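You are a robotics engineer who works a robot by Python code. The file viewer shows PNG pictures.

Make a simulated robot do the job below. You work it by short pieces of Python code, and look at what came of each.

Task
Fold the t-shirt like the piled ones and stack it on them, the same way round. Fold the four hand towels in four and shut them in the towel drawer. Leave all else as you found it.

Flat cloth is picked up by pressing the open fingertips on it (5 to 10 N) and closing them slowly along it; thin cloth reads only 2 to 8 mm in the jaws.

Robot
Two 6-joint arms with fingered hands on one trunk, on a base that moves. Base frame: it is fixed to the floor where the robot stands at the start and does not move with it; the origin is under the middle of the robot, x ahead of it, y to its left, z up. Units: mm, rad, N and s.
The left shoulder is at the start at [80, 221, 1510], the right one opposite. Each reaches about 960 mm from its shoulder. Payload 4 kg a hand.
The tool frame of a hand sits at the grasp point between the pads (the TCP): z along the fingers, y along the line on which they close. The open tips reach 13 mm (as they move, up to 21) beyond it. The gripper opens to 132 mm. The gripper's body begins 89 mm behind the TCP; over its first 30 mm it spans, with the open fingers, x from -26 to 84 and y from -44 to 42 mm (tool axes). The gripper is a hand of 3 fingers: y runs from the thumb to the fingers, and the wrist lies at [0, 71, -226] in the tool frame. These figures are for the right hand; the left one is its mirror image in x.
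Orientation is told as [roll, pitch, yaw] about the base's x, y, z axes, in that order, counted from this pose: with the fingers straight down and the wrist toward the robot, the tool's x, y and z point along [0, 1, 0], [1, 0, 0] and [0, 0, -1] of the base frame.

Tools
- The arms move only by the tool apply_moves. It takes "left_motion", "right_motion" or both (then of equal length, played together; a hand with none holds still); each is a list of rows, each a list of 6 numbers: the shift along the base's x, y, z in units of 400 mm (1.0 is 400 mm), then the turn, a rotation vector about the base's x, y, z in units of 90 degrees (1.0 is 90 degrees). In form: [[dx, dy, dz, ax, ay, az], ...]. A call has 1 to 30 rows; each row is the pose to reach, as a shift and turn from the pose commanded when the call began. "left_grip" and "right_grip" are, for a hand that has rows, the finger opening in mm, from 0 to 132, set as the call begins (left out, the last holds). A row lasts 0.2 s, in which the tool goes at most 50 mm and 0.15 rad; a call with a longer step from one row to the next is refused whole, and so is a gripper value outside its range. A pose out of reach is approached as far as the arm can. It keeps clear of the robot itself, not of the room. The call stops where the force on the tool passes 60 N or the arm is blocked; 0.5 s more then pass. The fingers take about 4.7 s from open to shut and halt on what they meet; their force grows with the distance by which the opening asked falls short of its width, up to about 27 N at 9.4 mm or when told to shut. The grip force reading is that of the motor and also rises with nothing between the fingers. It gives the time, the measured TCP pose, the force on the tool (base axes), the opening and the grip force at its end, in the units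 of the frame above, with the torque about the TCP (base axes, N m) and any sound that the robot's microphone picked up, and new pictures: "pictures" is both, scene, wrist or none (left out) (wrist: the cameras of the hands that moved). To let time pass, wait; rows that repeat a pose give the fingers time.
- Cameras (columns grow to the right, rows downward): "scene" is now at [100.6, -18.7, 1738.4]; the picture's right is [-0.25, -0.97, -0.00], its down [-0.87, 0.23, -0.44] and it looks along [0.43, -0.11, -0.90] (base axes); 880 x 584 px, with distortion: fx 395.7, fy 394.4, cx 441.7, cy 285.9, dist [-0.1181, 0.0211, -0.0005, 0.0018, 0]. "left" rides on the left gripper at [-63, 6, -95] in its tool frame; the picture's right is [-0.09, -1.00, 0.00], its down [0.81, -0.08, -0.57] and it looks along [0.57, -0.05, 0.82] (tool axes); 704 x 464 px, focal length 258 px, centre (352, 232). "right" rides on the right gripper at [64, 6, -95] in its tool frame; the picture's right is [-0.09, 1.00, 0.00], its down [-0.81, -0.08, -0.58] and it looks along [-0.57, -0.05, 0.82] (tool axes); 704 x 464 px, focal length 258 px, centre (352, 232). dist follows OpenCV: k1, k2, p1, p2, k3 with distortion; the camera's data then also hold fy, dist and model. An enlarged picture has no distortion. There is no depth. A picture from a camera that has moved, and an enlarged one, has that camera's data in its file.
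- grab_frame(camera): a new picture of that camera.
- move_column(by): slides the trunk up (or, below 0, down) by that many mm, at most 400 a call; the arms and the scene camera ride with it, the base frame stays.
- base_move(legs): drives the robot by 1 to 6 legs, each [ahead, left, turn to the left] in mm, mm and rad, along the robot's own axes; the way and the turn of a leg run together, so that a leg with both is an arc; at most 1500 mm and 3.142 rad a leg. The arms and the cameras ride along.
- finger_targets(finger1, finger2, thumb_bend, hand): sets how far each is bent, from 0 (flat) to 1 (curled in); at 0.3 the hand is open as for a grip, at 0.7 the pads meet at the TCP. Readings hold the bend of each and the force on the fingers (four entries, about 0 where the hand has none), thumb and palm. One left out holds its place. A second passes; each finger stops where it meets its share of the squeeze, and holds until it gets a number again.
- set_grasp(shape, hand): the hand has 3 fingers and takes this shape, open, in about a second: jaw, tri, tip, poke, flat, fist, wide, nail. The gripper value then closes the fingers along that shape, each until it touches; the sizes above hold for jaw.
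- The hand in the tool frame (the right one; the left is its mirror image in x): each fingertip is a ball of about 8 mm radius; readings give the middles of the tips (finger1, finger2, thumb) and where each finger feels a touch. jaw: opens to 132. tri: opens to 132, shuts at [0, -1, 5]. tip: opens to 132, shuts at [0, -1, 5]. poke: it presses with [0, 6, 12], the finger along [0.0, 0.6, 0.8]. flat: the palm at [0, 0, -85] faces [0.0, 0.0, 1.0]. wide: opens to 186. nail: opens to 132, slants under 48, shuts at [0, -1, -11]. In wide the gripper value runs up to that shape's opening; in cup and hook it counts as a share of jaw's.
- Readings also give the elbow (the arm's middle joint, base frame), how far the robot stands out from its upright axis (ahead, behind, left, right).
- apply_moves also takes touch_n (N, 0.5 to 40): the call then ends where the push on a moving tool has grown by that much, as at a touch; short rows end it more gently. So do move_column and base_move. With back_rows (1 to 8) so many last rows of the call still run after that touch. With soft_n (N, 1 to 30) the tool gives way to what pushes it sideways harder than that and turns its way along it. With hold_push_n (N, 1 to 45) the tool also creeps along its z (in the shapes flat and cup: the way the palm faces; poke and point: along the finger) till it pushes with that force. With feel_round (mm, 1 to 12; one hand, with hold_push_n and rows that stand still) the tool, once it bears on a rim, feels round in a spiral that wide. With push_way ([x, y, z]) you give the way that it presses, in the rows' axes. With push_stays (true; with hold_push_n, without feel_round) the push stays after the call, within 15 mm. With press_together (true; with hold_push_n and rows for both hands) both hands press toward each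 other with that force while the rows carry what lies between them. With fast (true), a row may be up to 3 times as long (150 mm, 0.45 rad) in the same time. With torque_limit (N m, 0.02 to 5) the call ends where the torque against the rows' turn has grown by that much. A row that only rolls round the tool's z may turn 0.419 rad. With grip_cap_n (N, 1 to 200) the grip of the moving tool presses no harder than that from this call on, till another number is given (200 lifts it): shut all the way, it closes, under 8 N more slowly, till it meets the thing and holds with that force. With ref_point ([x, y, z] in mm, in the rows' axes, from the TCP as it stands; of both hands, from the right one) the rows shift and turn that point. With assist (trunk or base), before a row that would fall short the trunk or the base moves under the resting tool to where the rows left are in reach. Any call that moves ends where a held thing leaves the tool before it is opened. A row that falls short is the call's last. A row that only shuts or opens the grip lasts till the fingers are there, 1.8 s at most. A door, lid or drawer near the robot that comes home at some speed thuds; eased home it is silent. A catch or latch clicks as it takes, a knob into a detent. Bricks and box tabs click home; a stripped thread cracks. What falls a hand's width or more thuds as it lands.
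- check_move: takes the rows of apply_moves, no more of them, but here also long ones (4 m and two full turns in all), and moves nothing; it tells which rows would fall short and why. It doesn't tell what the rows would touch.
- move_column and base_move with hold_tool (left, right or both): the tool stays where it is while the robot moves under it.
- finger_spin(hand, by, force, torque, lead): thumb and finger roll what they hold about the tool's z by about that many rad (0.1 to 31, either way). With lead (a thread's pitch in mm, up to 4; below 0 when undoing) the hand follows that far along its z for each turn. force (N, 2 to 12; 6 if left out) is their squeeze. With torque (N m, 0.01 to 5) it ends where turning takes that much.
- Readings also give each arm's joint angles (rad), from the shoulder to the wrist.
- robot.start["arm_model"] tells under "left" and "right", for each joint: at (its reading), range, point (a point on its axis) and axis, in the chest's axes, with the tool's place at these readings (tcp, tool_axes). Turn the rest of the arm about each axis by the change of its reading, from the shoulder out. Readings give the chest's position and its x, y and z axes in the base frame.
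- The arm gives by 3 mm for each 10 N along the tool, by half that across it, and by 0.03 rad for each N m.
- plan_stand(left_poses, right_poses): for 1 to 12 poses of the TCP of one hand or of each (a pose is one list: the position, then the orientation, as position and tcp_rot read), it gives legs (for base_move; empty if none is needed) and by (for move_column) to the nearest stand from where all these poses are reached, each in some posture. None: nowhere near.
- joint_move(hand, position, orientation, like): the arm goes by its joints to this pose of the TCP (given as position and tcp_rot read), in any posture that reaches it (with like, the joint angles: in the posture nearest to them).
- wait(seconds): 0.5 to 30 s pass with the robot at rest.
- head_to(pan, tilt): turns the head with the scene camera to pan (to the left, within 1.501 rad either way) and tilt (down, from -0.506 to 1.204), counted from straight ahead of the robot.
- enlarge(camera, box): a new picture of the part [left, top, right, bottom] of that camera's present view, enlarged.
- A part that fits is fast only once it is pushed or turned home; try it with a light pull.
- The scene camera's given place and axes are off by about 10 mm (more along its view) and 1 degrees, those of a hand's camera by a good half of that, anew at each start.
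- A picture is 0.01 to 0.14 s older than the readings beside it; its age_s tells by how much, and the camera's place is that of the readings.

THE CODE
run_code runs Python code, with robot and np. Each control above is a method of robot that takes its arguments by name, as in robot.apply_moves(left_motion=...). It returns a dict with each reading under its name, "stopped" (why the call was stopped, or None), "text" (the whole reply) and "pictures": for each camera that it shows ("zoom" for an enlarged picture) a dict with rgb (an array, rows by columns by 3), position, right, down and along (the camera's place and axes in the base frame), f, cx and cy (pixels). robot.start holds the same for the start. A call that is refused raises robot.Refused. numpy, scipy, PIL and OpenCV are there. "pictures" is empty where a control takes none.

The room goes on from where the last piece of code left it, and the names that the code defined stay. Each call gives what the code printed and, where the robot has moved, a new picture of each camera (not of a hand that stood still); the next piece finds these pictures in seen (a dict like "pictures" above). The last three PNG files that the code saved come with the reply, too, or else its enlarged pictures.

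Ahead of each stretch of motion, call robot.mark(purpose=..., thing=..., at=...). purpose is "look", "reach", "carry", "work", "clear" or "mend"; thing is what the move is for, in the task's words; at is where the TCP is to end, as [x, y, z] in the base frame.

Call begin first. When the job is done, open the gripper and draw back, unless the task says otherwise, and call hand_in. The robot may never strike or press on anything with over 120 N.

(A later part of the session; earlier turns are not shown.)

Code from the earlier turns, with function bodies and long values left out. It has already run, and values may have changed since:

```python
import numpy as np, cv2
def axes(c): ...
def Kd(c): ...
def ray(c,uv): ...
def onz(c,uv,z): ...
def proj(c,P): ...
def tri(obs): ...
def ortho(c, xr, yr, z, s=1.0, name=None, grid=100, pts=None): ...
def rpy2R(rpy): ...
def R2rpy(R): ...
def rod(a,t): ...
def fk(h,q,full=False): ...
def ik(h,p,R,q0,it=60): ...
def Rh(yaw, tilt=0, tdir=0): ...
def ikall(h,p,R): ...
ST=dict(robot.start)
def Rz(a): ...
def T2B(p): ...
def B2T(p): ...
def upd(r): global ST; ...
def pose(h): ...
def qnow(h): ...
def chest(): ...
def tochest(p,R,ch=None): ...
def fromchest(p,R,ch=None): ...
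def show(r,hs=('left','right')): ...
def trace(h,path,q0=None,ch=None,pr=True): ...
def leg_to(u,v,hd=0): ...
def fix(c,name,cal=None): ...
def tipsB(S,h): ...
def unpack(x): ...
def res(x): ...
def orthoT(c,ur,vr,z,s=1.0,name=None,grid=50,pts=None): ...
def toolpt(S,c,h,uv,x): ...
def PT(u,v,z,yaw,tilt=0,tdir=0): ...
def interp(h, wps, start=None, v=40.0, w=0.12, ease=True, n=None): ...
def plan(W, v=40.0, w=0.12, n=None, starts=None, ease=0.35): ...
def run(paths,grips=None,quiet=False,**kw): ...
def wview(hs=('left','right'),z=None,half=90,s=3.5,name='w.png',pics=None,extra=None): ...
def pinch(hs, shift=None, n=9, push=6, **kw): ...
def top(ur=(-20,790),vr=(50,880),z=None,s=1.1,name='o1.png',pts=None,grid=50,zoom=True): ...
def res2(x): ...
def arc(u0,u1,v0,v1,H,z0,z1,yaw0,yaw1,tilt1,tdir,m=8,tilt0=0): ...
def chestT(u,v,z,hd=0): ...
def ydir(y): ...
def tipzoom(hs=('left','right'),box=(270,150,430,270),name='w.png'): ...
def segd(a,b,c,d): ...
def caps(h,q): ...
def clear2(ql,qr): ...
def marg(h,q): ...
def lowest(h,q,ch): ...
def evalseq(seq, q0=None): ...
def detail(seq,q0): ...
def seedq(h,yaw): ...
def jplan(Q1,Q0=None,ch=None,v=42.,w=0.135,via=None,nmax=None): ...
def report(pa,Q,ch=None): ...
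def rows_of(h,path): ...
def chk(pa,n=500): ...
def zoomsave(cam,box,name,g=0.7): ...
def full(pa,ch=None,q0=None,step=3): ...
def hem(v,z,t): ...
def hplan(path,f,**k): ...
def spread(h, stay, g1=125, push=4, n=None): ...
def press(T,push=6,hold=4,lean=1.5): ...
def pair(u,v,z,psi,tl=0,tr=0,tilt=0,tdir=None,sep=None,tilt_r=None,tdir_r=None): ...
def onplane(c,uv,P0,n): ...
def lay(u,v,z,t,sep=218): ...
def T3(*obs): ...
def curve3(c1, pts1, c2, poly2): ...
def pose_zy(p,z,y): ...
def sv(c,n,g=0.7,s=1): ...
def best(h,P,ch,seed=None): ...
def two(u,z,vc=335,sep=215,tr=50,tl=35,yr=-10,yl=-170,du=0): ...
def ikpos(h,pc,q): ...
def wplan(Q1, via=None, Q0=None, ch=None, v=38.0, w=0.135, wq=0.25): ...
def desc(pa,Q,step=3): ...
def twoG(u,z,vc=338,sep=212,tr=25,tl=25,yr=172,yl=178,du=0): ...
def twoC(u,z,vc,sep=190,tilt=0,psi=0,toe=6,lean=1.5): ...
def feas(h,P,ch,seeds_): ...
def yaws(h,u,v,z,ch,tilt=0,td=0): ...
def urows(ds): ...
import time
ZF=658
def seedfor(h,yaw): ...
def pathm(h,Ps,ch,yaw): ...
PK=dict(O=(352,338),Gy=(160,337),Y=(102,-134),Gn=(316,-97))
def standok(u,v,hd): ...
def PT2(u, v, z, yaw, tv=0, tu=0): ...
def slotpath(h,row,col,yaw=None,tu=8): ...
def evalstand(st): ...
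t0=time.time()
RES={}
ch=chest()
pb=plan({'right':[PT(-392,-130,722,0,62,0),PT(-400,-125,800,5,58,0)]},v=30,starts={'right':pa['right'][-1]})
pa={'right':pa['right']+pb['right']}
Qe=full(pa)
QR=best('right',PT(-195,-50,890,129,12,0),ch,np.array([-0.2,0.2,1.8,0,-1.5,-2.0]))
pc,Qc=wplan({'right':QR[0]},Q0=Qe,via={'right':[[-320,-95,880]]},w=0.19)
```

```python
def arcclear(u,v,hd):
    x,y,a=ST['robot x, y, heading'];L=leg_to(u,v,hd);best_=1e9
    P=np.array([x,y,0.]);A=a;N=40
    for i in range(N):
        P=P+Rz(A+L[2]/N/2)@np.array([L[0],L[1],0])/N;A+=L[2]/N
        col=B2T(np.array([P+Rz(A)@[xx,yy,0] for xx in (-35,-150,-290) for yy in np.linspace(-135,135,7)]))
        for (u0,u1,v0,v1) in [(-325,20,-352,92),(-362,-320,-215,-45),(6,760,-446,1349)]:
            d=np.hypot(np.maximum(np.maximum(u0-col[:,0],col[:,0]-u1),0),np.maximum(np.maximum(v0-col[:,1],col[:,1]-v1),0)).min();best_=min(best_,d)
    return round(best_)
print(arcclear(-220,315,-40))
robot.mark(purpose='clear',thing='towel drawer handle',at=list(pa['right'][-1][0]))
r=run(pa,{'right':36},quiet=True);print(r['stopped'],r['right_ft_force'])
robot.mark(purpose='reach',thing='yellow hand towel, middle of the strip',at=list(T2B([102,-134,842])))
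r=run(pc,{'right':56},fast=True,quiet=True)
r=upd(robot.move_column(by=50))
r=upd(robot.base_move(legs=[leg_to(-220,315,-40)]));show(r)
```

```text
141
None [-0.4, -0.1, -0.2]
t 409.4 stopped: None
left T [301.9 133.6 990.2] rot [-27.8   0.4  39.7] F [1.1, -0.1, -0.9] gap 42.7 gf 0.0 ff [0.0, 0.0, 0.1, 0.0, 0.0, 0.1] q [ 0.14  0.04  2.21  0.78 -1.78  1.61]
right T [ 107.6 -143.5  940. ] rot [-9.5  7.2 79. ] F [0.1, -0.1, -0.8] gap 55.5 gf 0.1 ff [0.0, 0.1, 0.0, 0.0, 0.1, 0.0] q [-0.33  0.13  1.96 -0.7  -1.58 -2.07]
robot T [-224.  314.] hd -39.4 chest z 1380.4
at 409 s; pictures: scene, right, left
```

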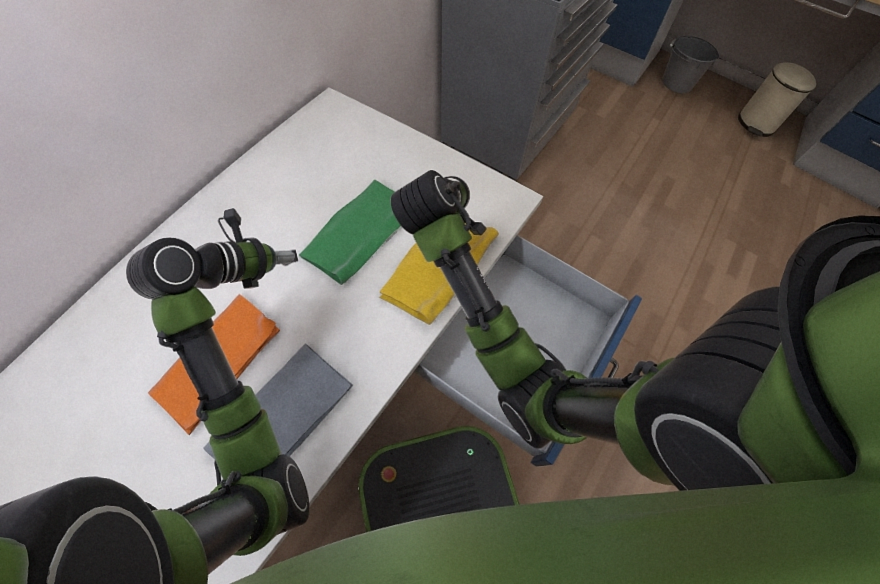

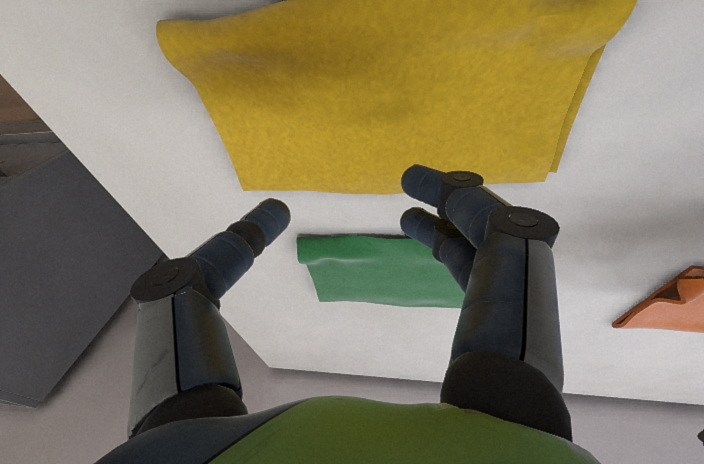

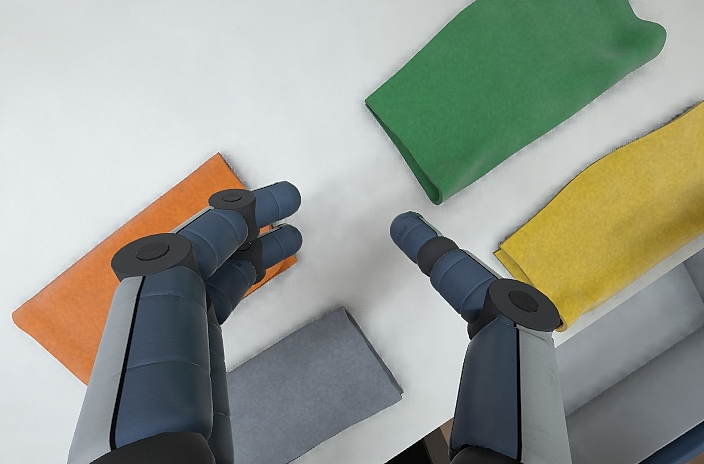

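```python
cr=fix(seen['right'],'right');print([B2T(onz(cr,np.array(p,float),829))[0].round().tolist() for p in [(245,190),(546,181),(556,172),(380,194)]])
def centre_pinch(h,u,v,yaw,op=56,push=7.5,lean=1.2):
    pa=plan({h:[PT(u,v,853,yaw,lean,yaw)]},v=30,w=0.1);full(pa)
    r=run(pa,{h:op},quiet=True)
    r=press({h:(u,v,846,yaw)},push=push,hold=4,lean=lean)
    p,R=pose(h);print('torque tool',(R.T@np.array(ST[h+'_ft_torque'])).round(3))
    return pinch((h,),n=12,push=push)
r=centre_pinch('right',103,-133,90.5)
tipzoom(('right',),box=(200,90,500,320))
```

```text
[[170.0, -269.0, 829.0], [165.0, 6.0, 829.0], [156.0, 10.0, 829.0], [176.0, -134.0, 829.0]]
right worst err 0.0 min margin 0.43 max dq 0.08 end q [-0.31  0.17  1.69 -0.62 -1.57 -2.05]
t 412.2 stopped: None
right T [ 103.8 -133.1  839. ] rot [-0.1 -1.  79.9] F [0.1, 0.2, 7.7] gap 55.2 gf 0.2 ff [0.1, 0.0, 0.0, 0.0, 0.0, 0.0] q [-0.31  0.16  1.66 -0.62 -1.53 -2.03]
robot T [-224.  314.] hd -39.4 chest z 1380.4
torque tool [0.043 0.013 0.   ]
t 417.1 stopped: None
right T [ 103.7 -133.1  838.5] rot [ 0.  -1.2 79.9] F [-0.5, 0.6, 7.6] gap 10.2 gf 26.5 ff [0.0, 0.0, 0.0, 0.0, 0.0, 0.0] q [-0.31  0.16  1.66 -0.62 -1.54 -2.03]
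robot T [-224.  314.] hd -39.4 chest z 1380.4
at 417 s; pictures: scene, right, w.png
```

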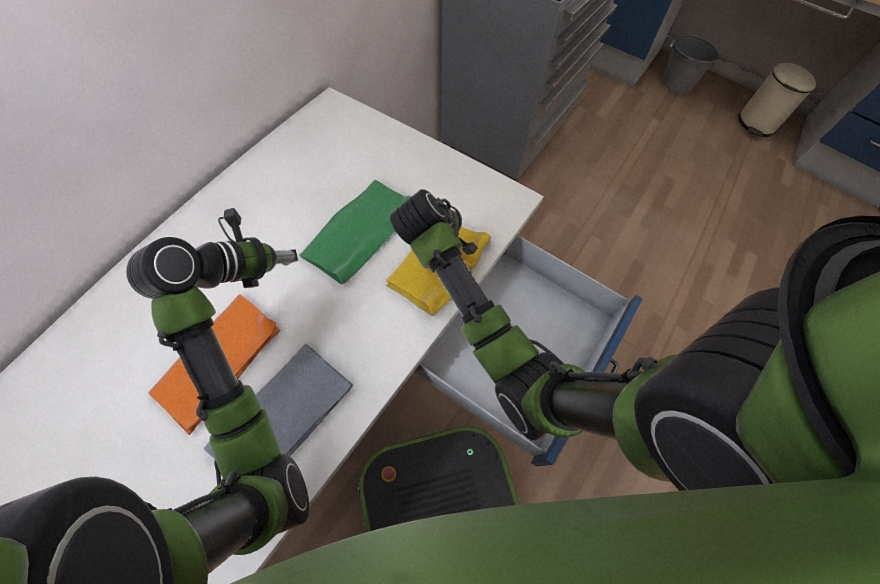

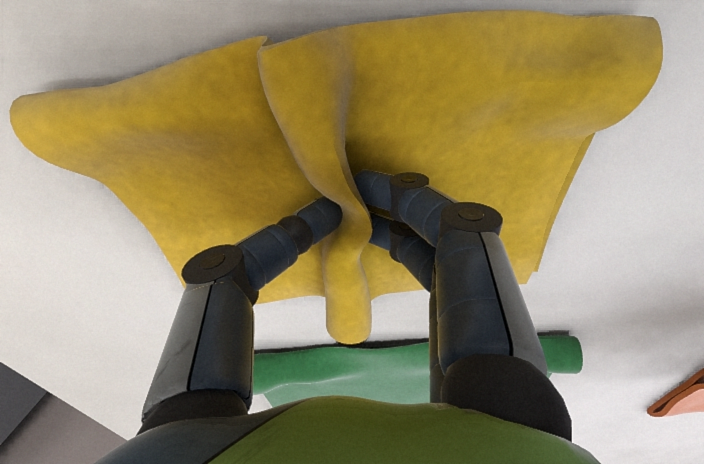

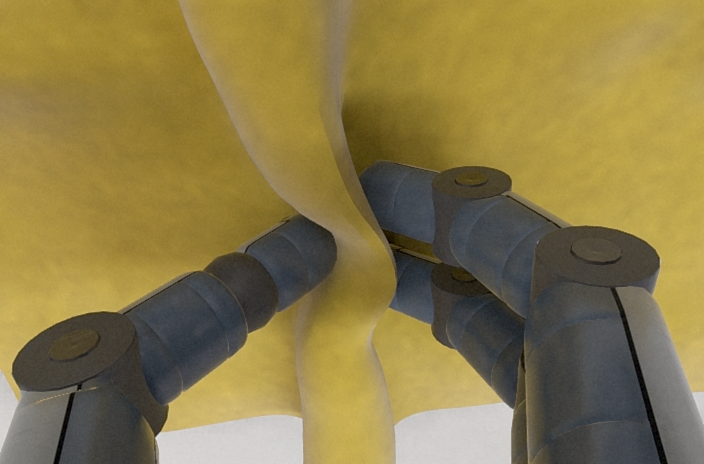

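```python
pa=plan({'right':[PT2(103,-133,870,90.5,0,0),PT2(98,-136,935,90.5,-3,4),PT2(80,-150,990,90,-8,10)]},v=26,w=0.1);full(pa)
robot.mark(purpose='work',thing='yellow hand towel: fold in four',at=list(pa['right'][-1][0]))
r=run(pa)
cL=robot.grab_frame(camera='left')['pictures']['left'];sv(cL,'b.png')
zs=zoomsave('scene',(390,170,540,300),'a.png')
```

```text
right worst err 0.0 min margin 0.33 max dq 0.07 end q [-0.29  0.13  2.12 -0.69 -1.67 -2.19]
t 419.2 stopped: None
right T [  79.1 -150.   987.2] rot [-10.1   7.7  78.5] F [0.3, 0.4, -0.8] gap 10.0 gf 27.1 ff [0.0, 0.0, 0.1, 0.1, 0.0, 0.0] q [-0.29  0.13  2.13 -0.69 -1.67 -2.18]
robot T [-224.  314.] hd -39.3 chest z 1380.3
at 419 s; pictures: scene, right, b.png, a.png
```

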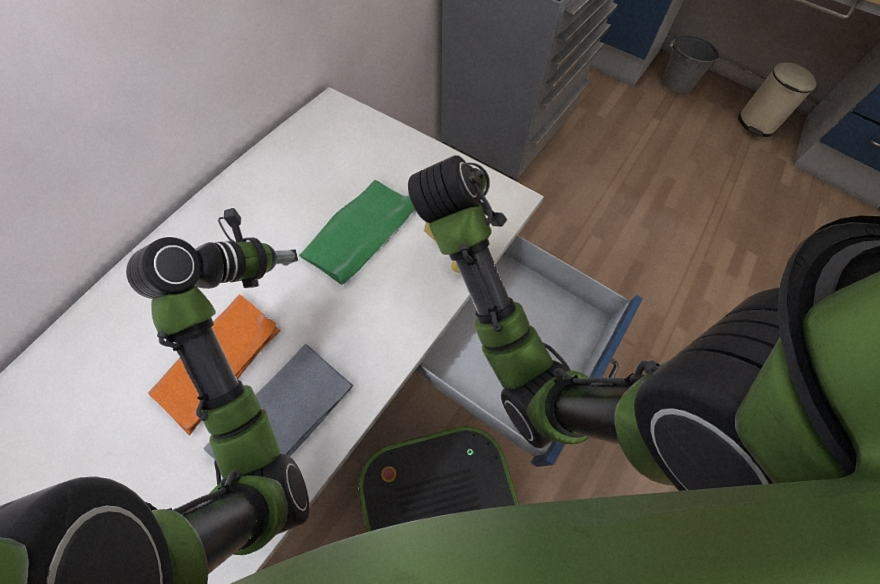

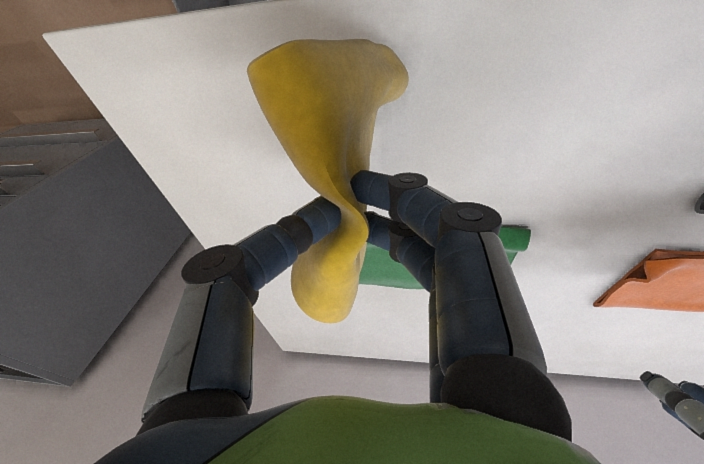

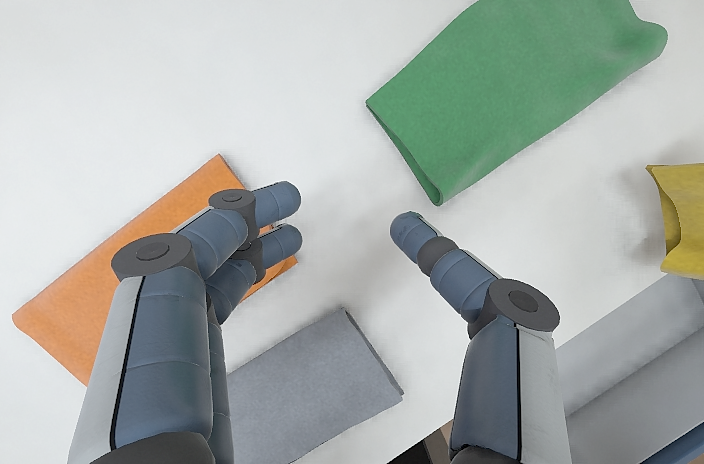

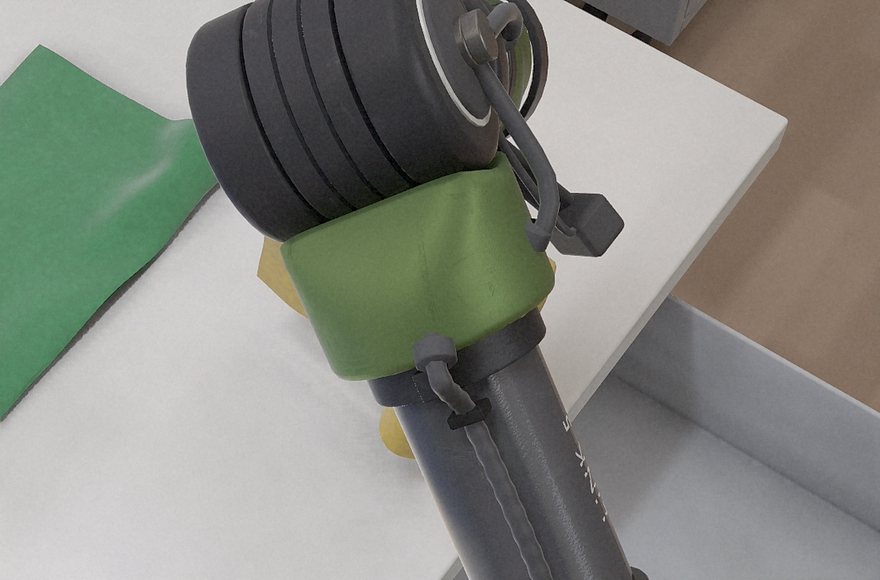

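```python
cl=fix(cL,'left');cr=fix(seen['right'],'right')
print('far-left bottom',T3((cl,(647,166)),(zs,(258,272))))
print('near-left bottom',T3((cl,(663,270)),(zs,(392,445))),T3((cr,(402,85)),(zs,(392,445))))
for px in [(248,68),(300,40),(370,40),(408,78),(292,285),(330,322)]:
    print(px,[B2T(onz(cr,np.array(px,float),z))[0].round().tolist() for z in (990,950,860)])
print([B2T(onz(zs,np.array((555,265.)),z))[0].round().tolist() for z in (990,950,900,860)])
```

```text
far-left bottom (array([ 165.9, -154.7,  859.1]), array([12.1, 17.1]))
near-left bottom (array([  55.1, -116.2,  857.9]), array([5.5, 9.2])) (array([  60.9, -123.6,  852.8]), array([3.5, 4.6]))
(248, 68) [[15.0, -174.0, 990.0], [23.0, -194.0, 950.0], [41.0, -239.0, 860.0]]
(300, 40) [[10.0, -156.0, 990.0], [15.0, -168.0, 950.0], [28.0, -195.0, 860.0]]
(370, 40) [[11.0, -137.0, 990.0], [18.0, -140.0, 950.0], [32.0, -146.0, 860.0]]
(408, 78) [[21.0, -126.0, 990.0], [32.0, -124.0, 950.0], [57.0, -120.0, 860.0]]
(292, 285) [[135.0, -193.0, 990.0], [198.0, -222.0, 950.0], [342.0, -288.0, 860.0]]
(330, 322) [[184.0, -176.0, 990.0], [272.0, -198.0, 950.0], [468.0, -246.0, 860.0]]
[[13.0, -172.0, 990.0], [24.0, -198.0, 950.0], [38.0, -231.0, 900.0], [49.0, -257.0, 860.0]]
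at 419 s; pictures: none, as the robot has not moved
```

```python
ZF=656
W=[PT2(-20,-205,990,90,-10,9),PT2(-100,-255,945,90,-12,6),PT2(-105,-268,870,90,-14,4),PT2(-92,-285,ZF+152,90,-16,4)]
pa=plan({'right':W},v=32,w=0.1);full(pa);ok=chk(pa)
print([round(lowest('right',q,chest())) for q in trace('right',pa['right'],pr=False)[0]][::2],[round(clear2(qnow('left'),q)[1]) for q in trace('right',pa['right'],pr=False)[0]][::2])
if ok:
    robot.mark(purpose='carry',thing='yellow hand towel into the drawer',at=list(T2B([-72,-165,ZF+38])))
    r=run(pa)
    zs=zoomsave('scene',(450,210,650,350),'a.png')
```

```text
right worst err 0.0 min margin 0.26 max dq 0.09 end q [ 0.21 -0.16  1.84 -0.65 -0.91 -2.25]
[956, 952, 950, 949, 949, 946, 930] [50, 40, 30, 11, -3, -13, -10]
t 424.9 stopped: None
right T [ -92.2 -284.7  807.3] rot [-4.  16.3 78.7] F [-0.1, 0.3, -0.4] gap 10.0 gf 27.1 ff [0.0, 0.1, 0.0, 0.0, 0.0, 0.0] q [ 0.21 -0.17  1.85 -0.66 -0.91 -2.24]
robot T [-224.  314.] hd -39.4 chest z 1380.4
at 425 s; pictures: scene, right, a.png
```

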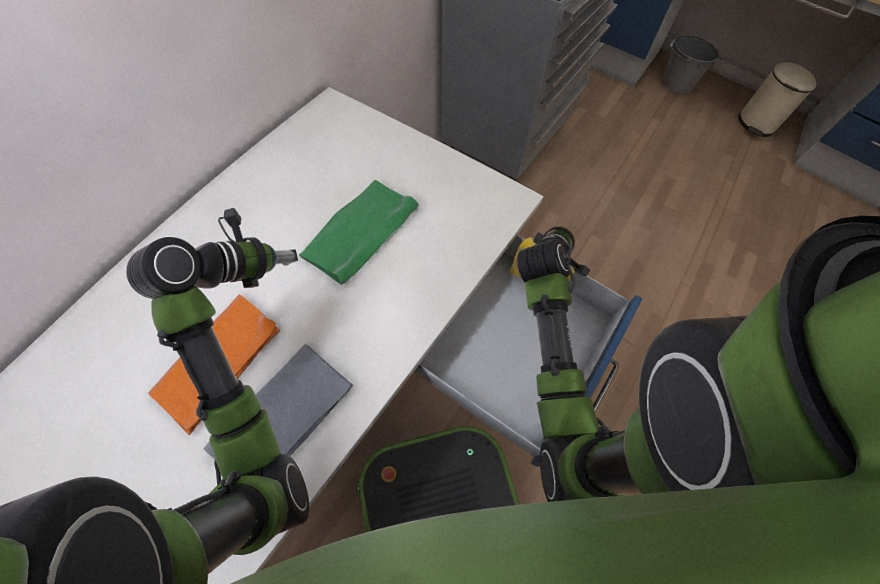

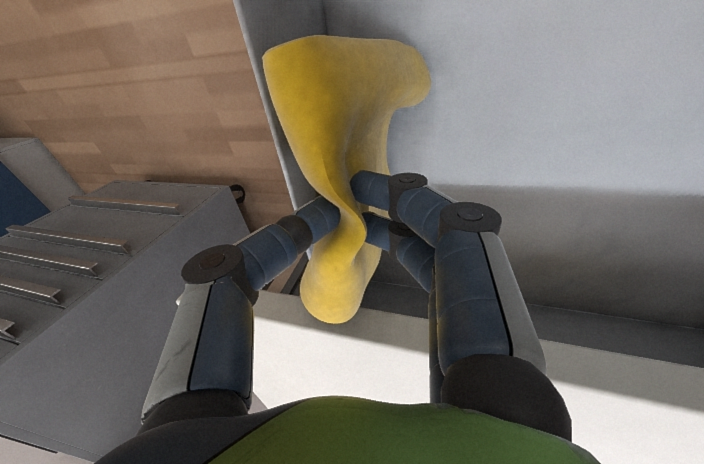

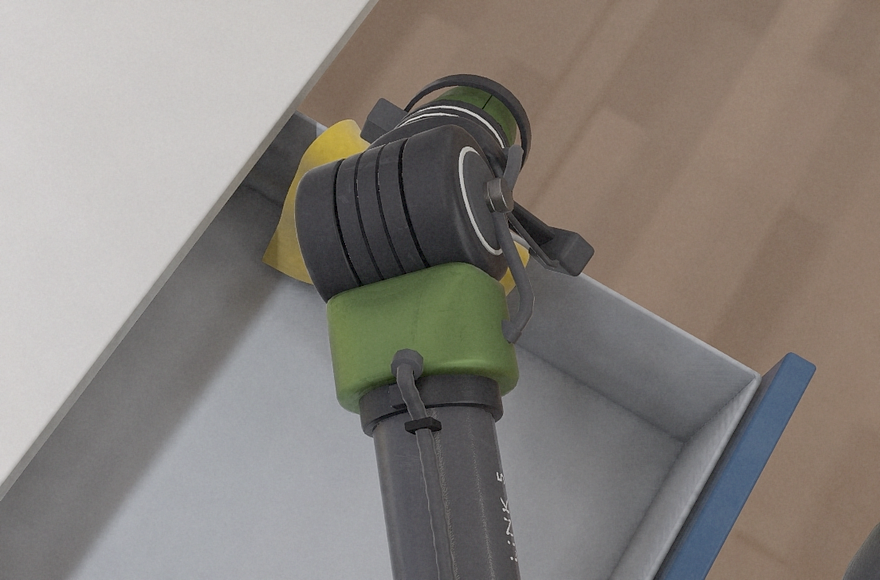

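```python
Pt=B2T(onz(zs,np.array((757,375.)),772))[0];print('top corner',Pt.round())
print([B2T(onz(zs,np.array((683,442.)),z))[0].round().tolist() for z in (645,655,665)])
W=[PT2(-84,-262,ZF+128,90,-21,4),PT2(-76,-215,ZF+102,90,-24,4)]
pa=plan({'right':W},v=22,w=0.1);full(pa)
r=run(pa)
zs=zoomsave('scene',(450,210,650,350),'a.png')
```

```text
top corner [-304. -335.  772.]
[[-306.0, -348.0, 645.0], [-304.0, -342.0, 655.0], [-303.0, -336.0, 665.0]]
right worst err 0.0 min margin 0.75 max dq 0.14 end q [-0.06 -0.29  1.75 -1.08 -0.92 -1.71]
t 426.9 stopped: None
right T [ -76.  -215.6  758.6] rot [-4.3 23.9 78.3] F [0.1, 0.4, -0.7] gap 10.1 gf 27.0 ff [0.0, 0.0, 0.1, 0.0, 0.0, 0.0] q [-0.06 -0.29  1.76 -1.08 -0.92 -1.72]
robot T [-224.  314.] hd -39.4 chest z 1380.4
at 427 s; pictures: scene, right, a.png
```

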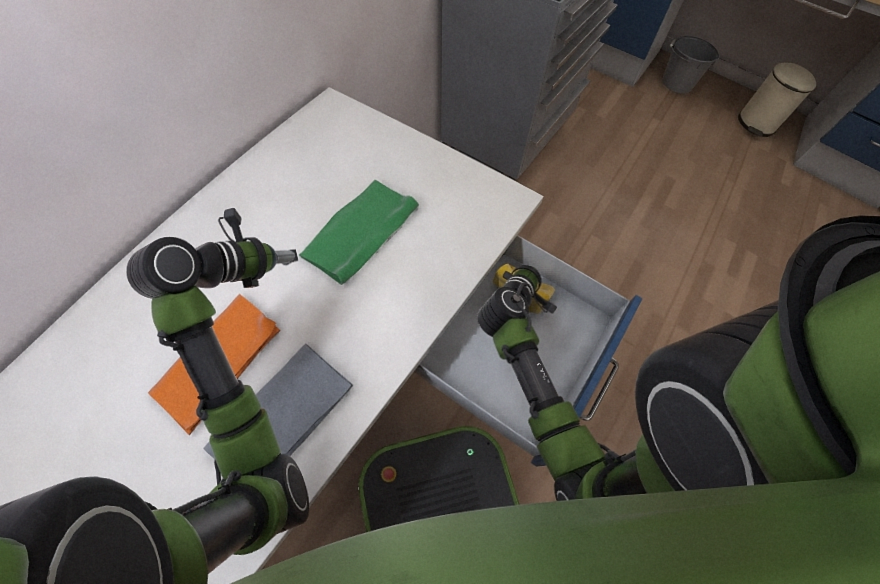

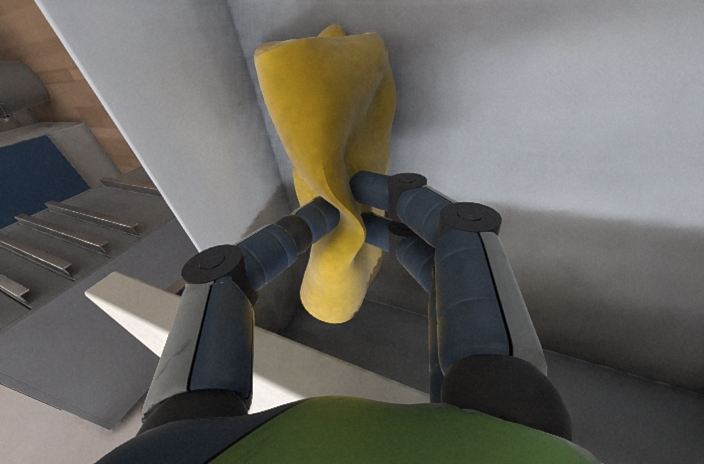

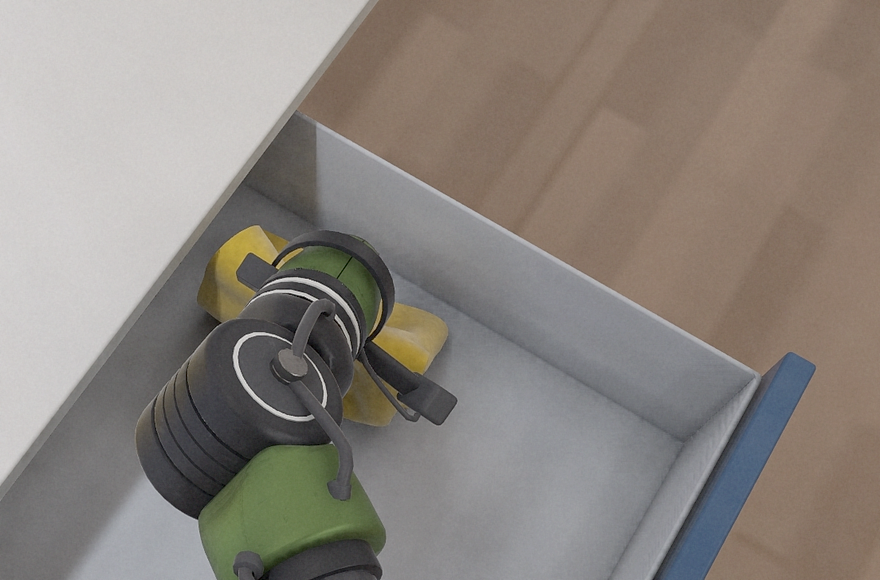

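```python
ZF=662
W=[PT2(-71,-178,ZF+66,90,-26,4),PT2(-68,-150,ZF+38,90,-28,4)]
pa=plan({'right':W},v=18,w=0.1);full(pa)
r=run(pa)
zs=zoomsave('scene',(450,230,620,350),'a.png')
```

```text
right worst err 0.0 min margin 0.84 max dq 0.08 end q [-0.35 -0.3   1.54 -1.3  -1.11 -1.31]
t 428.7 stopped: None
right T [ -68.3 -149.8  700.3] rot [-4.7 27.9 78. ] F [0.2, 0.0, -0.2] gap 10.1 gf 27.2 ff [0.0, 0.0, 0.0, 0.0, 0.0, 0.0] q [-0.35 -0.31  1.55 -1.3  -1.11 -1.31]
robot T [-224.  314.] hd -39.4 chest z 1380.4
at 429 s; pictures: scene, right, a.png
```

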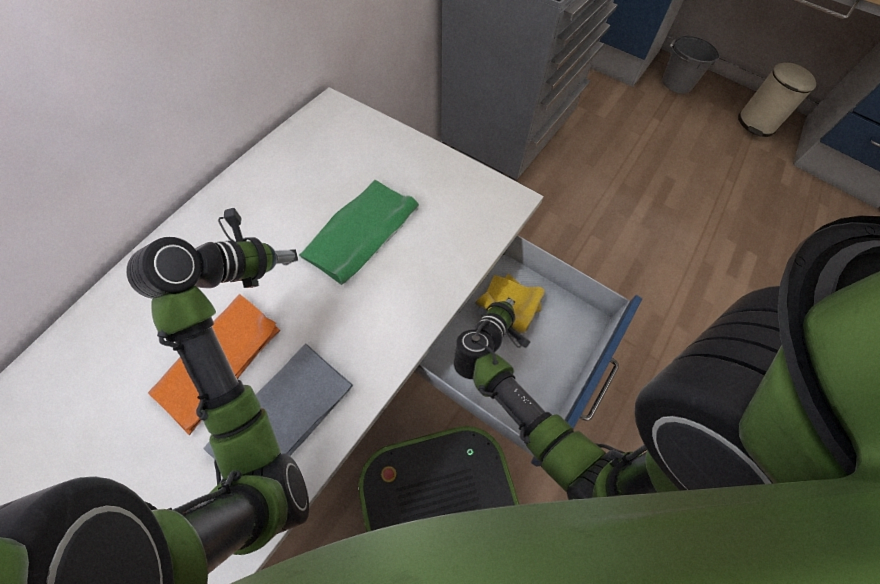

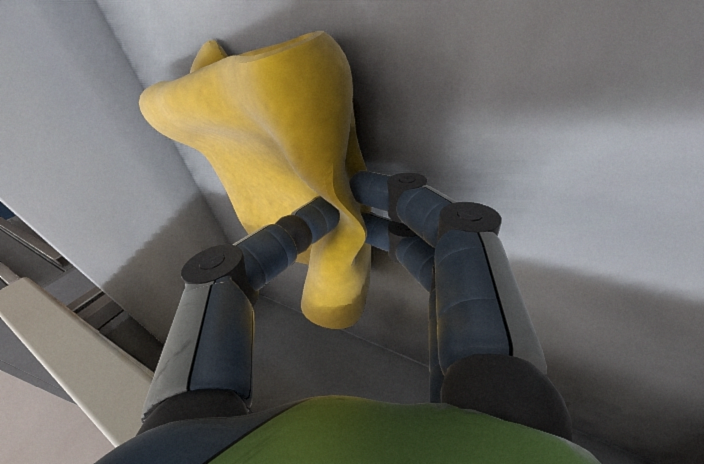

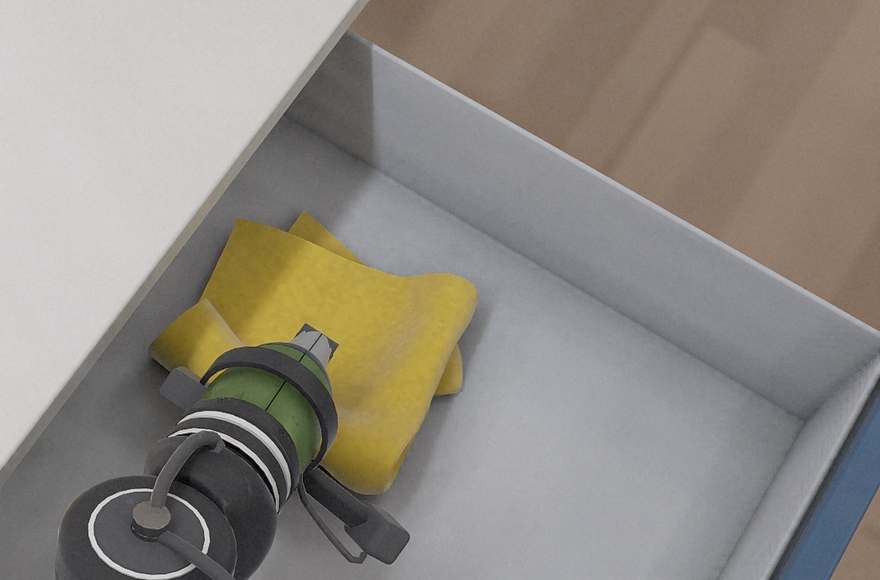

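```python
robot.mark(purpose='clear',thing='yellow hand towel',at=list(T2B([-85,-100,850])))
pa=plan({'right':[PT2(-68,-144,ZF+41,90,-28,4)]},n=4)
pb=plan({'right':[PT2(-70,-105,ZF+50,90,-28,4),PT2(-78,-92,ZF+110,90,-22,6),PT2(-70,-110,ZF+215,90,-10,10)]},v=30,starts={'right':pa['right'][-1]})
pa={'right':pa['right']+pb['right']};full(pa);ok=chk(pa)
if ok:
    r=run(pa,{'right':56})
    zs=zoomsave('scene',(450,230,620,350),'a.png')
```

```text
right worst err 0.0 min margin 0.29 max dq 0.14 end q [-0.22 -0.42  2.28 -0.71 -1.32 -1.98]
t 431.9 stopped: None
right T [ -69.7 -110.5  877.1] rot [-9.9 10.1 78.8] F [0.3, 0.2, -0.5] gap 56.6 gf 0.0 ff [0.0, 0.0, 0.0, 0.0, 0.0, 0.1] q [-0.23 -0.42  2.28 -0.71 -1.32 -1.98]
robot T [-224.  314.] hd -39.4 chest z 1380.4
at 432 s; pictures: scene, right, a.png
```

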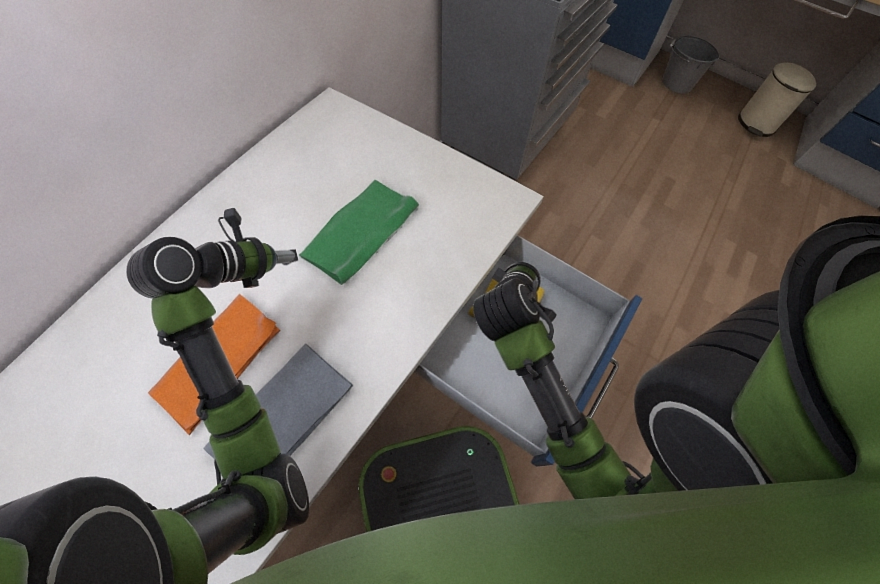

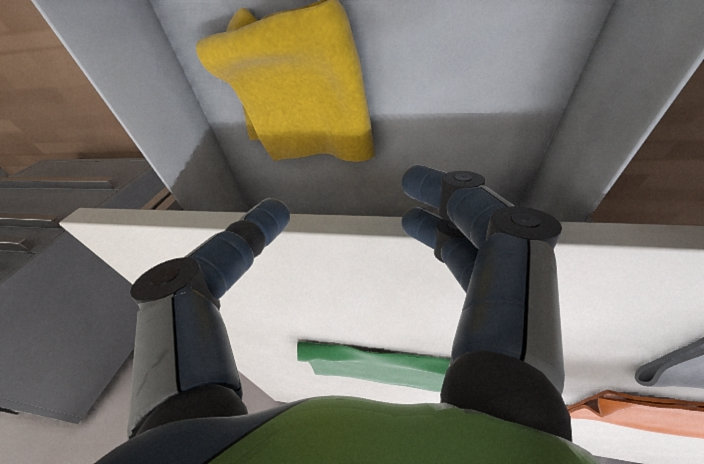

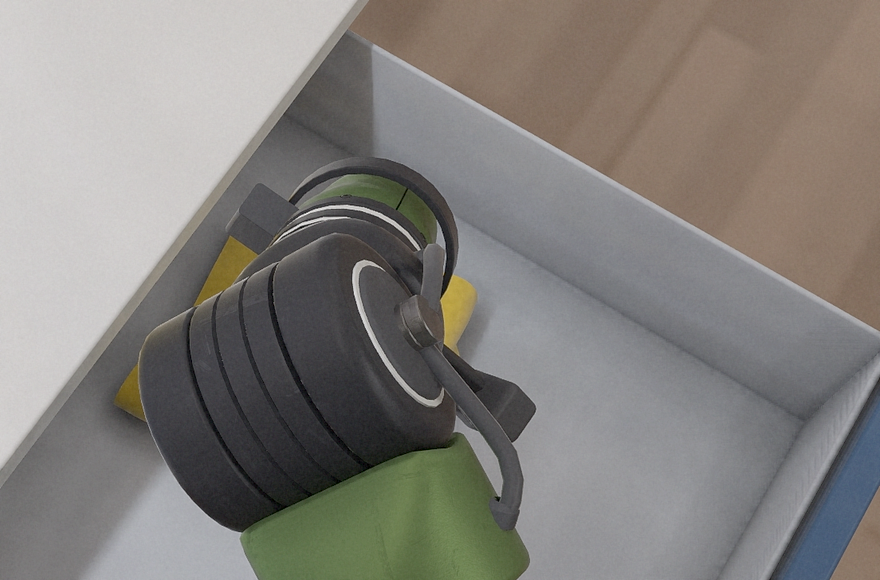

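```python
cY=fix(seen['right'],'right');zY=zoomsave('right',(160,0,420,180),'b.png')
robot.mark(purpose='reach',thing='green hand towel, middle of the strip',at=list(T2B([316,-97,840])))
pa=plan({'right':[PT2(20,-110,925,90,-5,10),PT2(200,-102,935,90,0,5),PT2(312,-97,900,90,0,1)]},v=42,w=0.1);full(pa);ok=chk(pa)
print([round(clear2(qnow('left'),q)[0]) for q in trace('right',pa['right'],pr=False)[0]])
```

```text
right worst err 0.0 min margin 0.29 max dq 0.2 end q [-0.49  0.75  0.92 -0.68 -1.5  -1.77]
[287, 268, 247, 221, 192, 165, 143, 128, 115, 104, 93, 88]
at 432 s; pictures: scene, b.png
```

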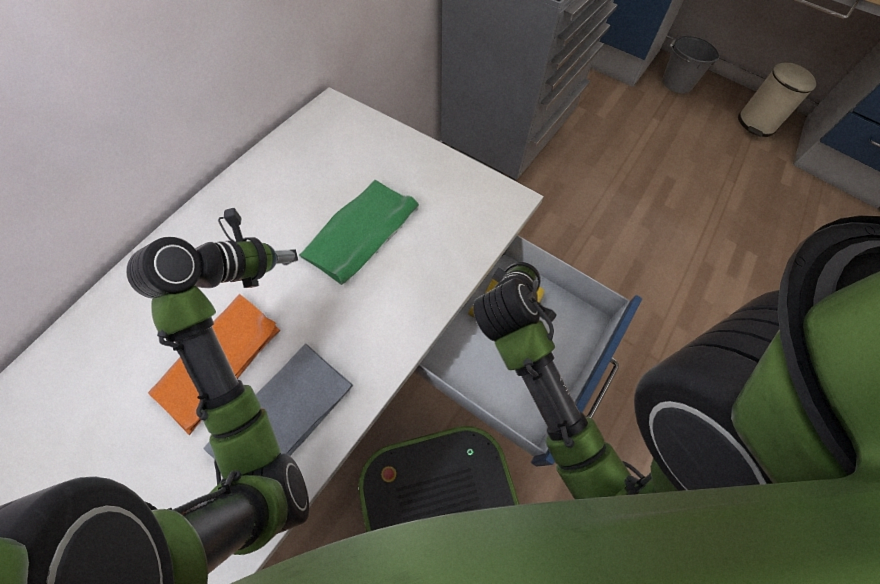

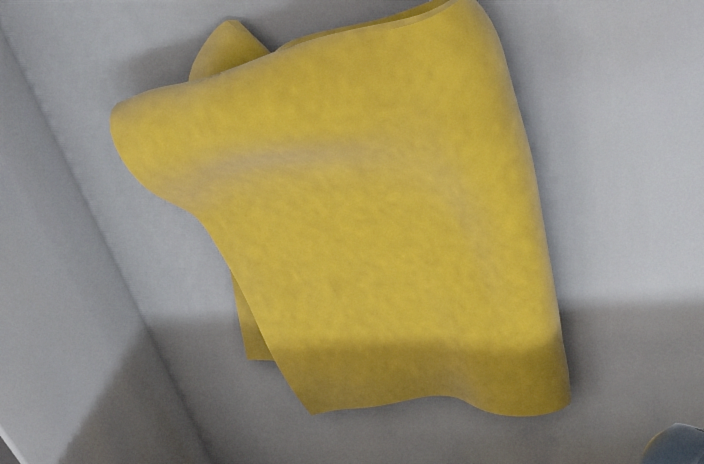

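```python
for n,px,z in [('top near',(113,118),705),('top far',(310,415),680),('crest far',(570,405),685),('crest near',(470,0),705),('bot far',(246,358),666),('bot near',(232,20),675)]:
    print(n,[B2T(onz(zY,np.array(px,float),zz))[0].round().tolist() for zz in (z-10,z,z+10)])
print(T3((zY,(113,118)),(zs,(476,292))))
```

```text
top near [[-116.0, -282.0, 695.0], [-117.0, -275.0, 705.0], [-119.0, -268.0, 715.0]]
top far [[20.0, -260.0, 670.0], [15.0, -254.0, 680.0], [9.0, -248.0, 690.0]]
crest far [[13.0, -121.0, 675.0], [7.0, -120.0, 685.0], [2.0, -119.0, 695.0]]
crest near [[-136.0, -145.0, 695.0], [-137.0, -142.0, 705.0], [-137.0, -140.0, 715.0]]
bot far [[-5.0, -293.0, 656.0], [-10.0, -287.0, 666.0], [-15.0, -280.0, 676.0]]
bot near [[-137.0, -240.0, 665.0], [-138.0, -235.0, 675.0], [-138.0, -230.0, 685.0]]
(array([-119.9, -271.7,  711.7]), array([8.5, 4. ]))
at 432 s; pictures: none, as the robot has not moved
```

```python
r=run(pa)
zs=zoomsave('scene',(460,260,565,345),'a.png')
cS=zs;orthoT(zs,(-180,60),(-340,-60),680,3.0,'o1.png',50,None)
```

```text
t 435.0 stopped: None
right T [311.9 -95.6 899.2] rot [-0.7 -0.2 79. ] F [-0.4, -0.6, -0.3] gap 56.6 gf 0.0 ff [0.1, 0.1, 0.0, 0.0, 0.1, 0.0] q [-0.49  0.74  0.94 -0.68 -1.52 -1.78]
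robot T [-224.  314.] hd -39.4 chest z 1380.3
at 435 s; pictures: scene, right, a.png, o1.png
```

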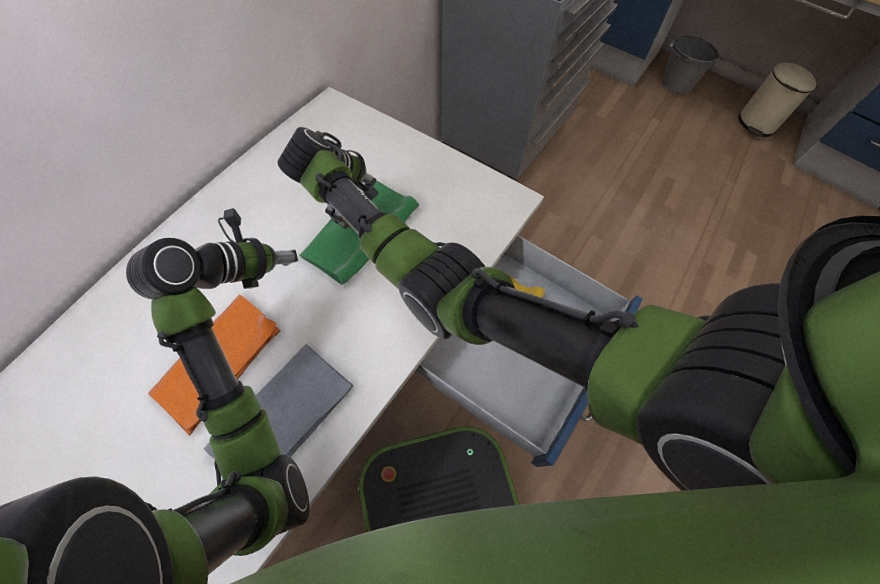

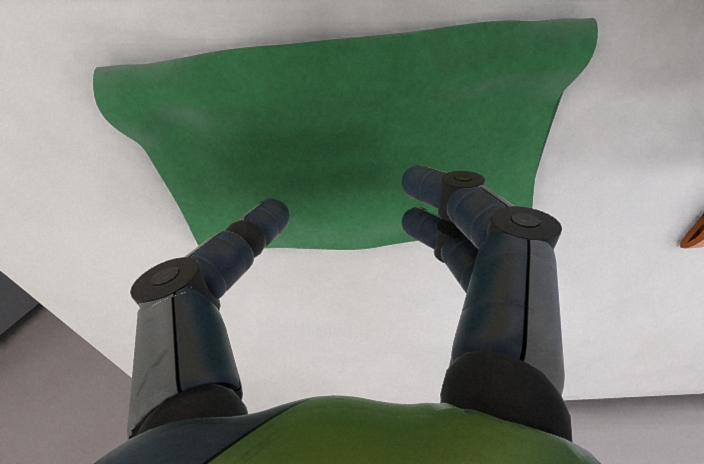

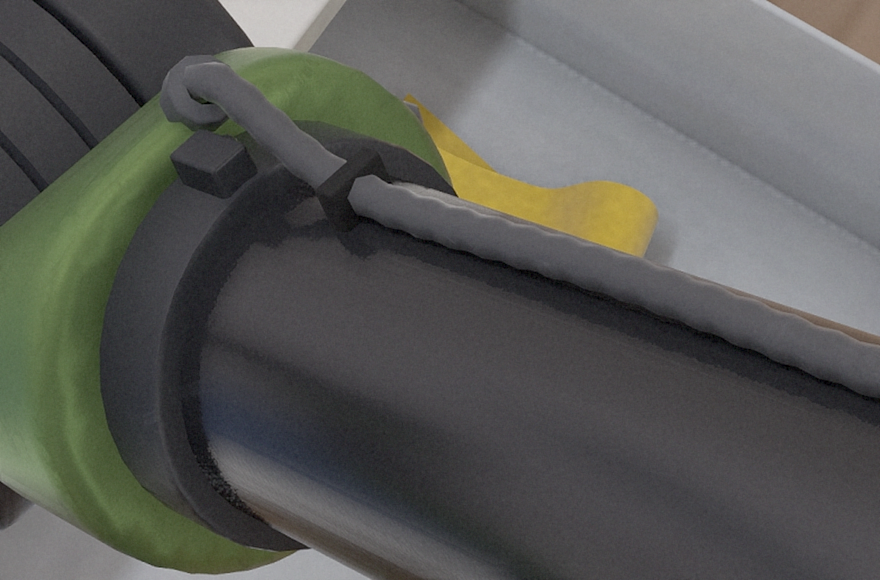

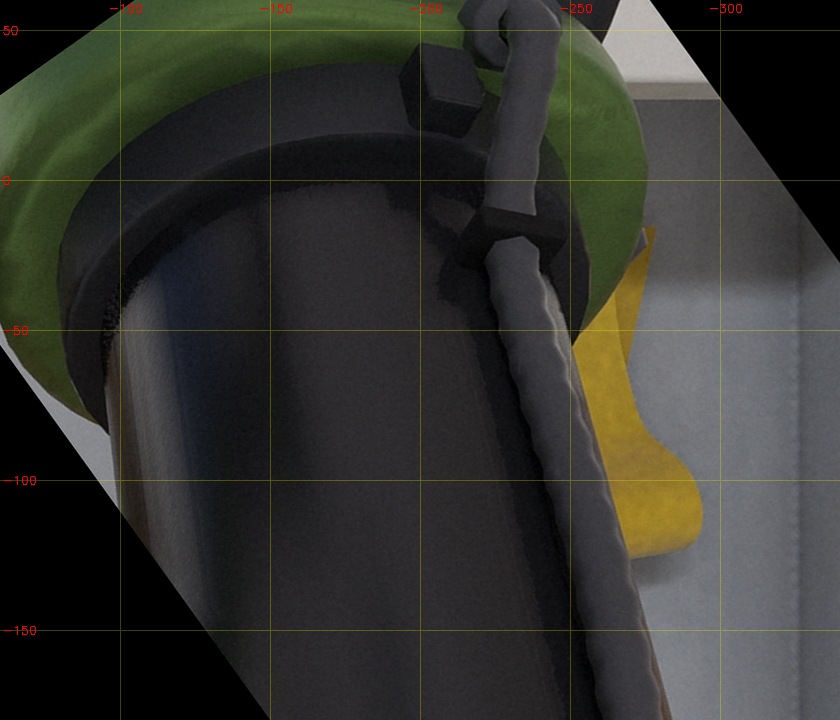

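```python
cr=fix(seen['right'],'right');print([B2T(onz(cr,np.array(p,float),z))[0].round().tolist() for p,z in [((95,68),835),((596,20),835),((340,38),828),((340,250),829),((198,240),829),((535,200),829)]])
r=centre_pinch('right',290,-97,89.5)
tipzoom(('right',),box=(200,90,500,320))
```

```text
[[243.0, -227.0, 835.0], [248.0, 36.0, 835.0], [243.0, -93.0, 828.0], [389.0, -111.0, 829.0], [366.0, -228.0, 829.0], [355.0, 43.0, 829.0]]
right worst err 0.2 min margin 0.51 max dq 0.03 end q [-0.48  0.68  0.9  -0.66 -1.45 -1.74]
t 437.8 stopped: None
right T [290.2 -97.9 838.6] rot [ 0.1 -1.1 78.5] F [-1.9, 0.5, 8.2] gap 56.8 gf 0.0 ff [0.0, 0.1, 0.0, 0.0, 0.0, 0.1] q [-0.48  0.69  0.84 -0.67 -1.42 -1.7 ]
robot T [-224.  314.] hd -39.4 chest z 1380.5
torque tool [0.031 0.004 0.   ]
t 443.4 stopped: None
right T [291.1 -97.2 837.8] rot [-0.2 -1.3 78.5] F [1.1, -0.5, 7.0] gap 13.6 gf 27.3 ff [0.1, 0.0, 0.1, 0.0, 0.1, 0.0] q [-0.48  0.69  0.85 -0.67 -1.42 -1.7 ]
robot T [-224.  314.] hd -39.4 chest z 1380.4
at 443 s; pictures: scene, right, w.png
```

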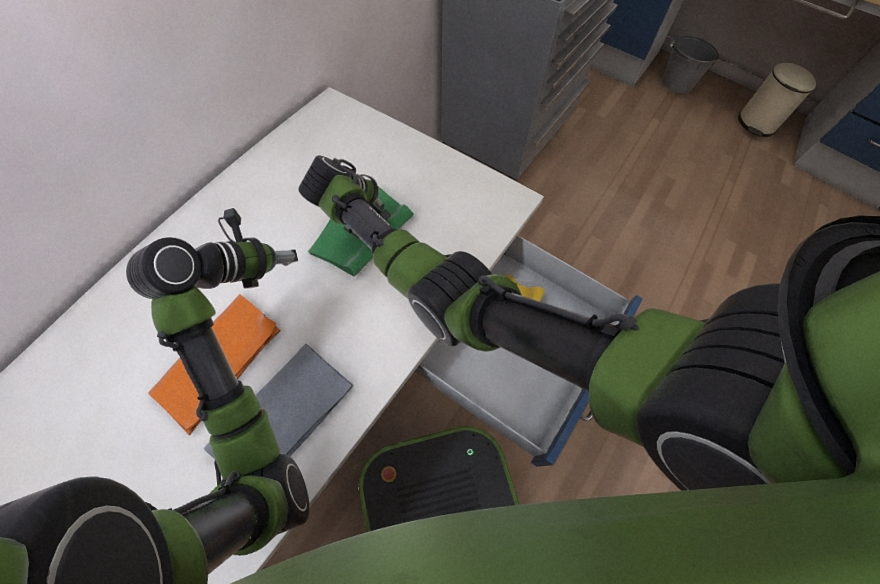

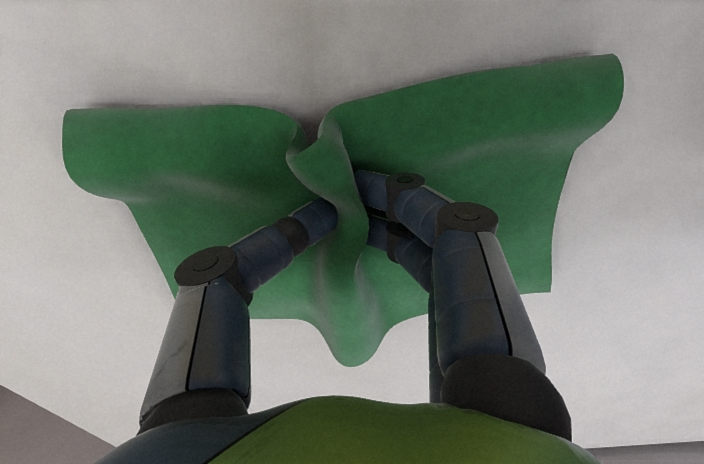

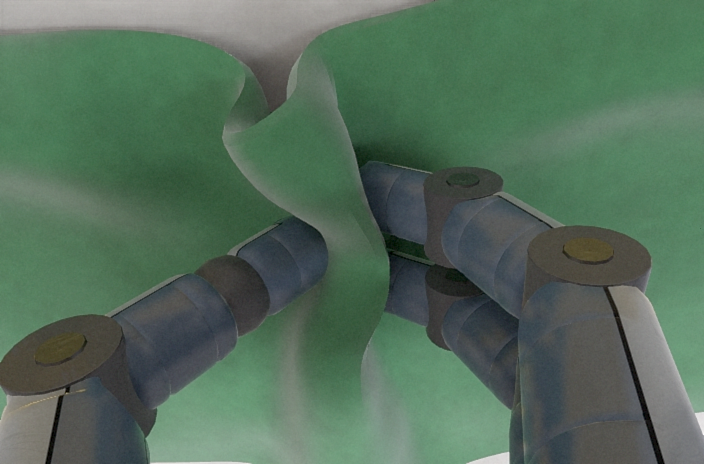

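```python
pa=plan({'right':[PT2(289,-97,870,89.5,0,0),PT2(282,-97,935,89.5,0,3),PT2(250,-92,992,90,0,8)]},v=26,w=0.1);full(pa)
robot.mark(purpose='work',thing='green hand towel: fold in four',at=list(pa['right'][-1][0]))
r=run(pa)
cL=robot.grab_frame(camera='left')['pictures']['left'];sv(cL,'b.png')
zs=zoomsave('scene',(310,150,460,270),'a.png')
```

```text
right worst err 0.0 min margin 0.27 max dq 0.11 end q [-0.46  0.53  1.57 -0.66 -1.74 -1.98]
t 445.5 stopped: None
right T [248.2 -92.5 987.6] rot [-7.9 -0.1 79.4] F [0.3, -0.4, -1.0] gap 13.4 gf 27.0 ff [0.0, 0.0, 0.0, 0.0, 0.0, 0.0] q [-0.47  0.52  1.58 -0.66 -1.74 -1.98]
robot T [-224.  314.] hd -39.3 chest z 1380.4
at 446 s; pictures: scene, right, b.png, a.png
```

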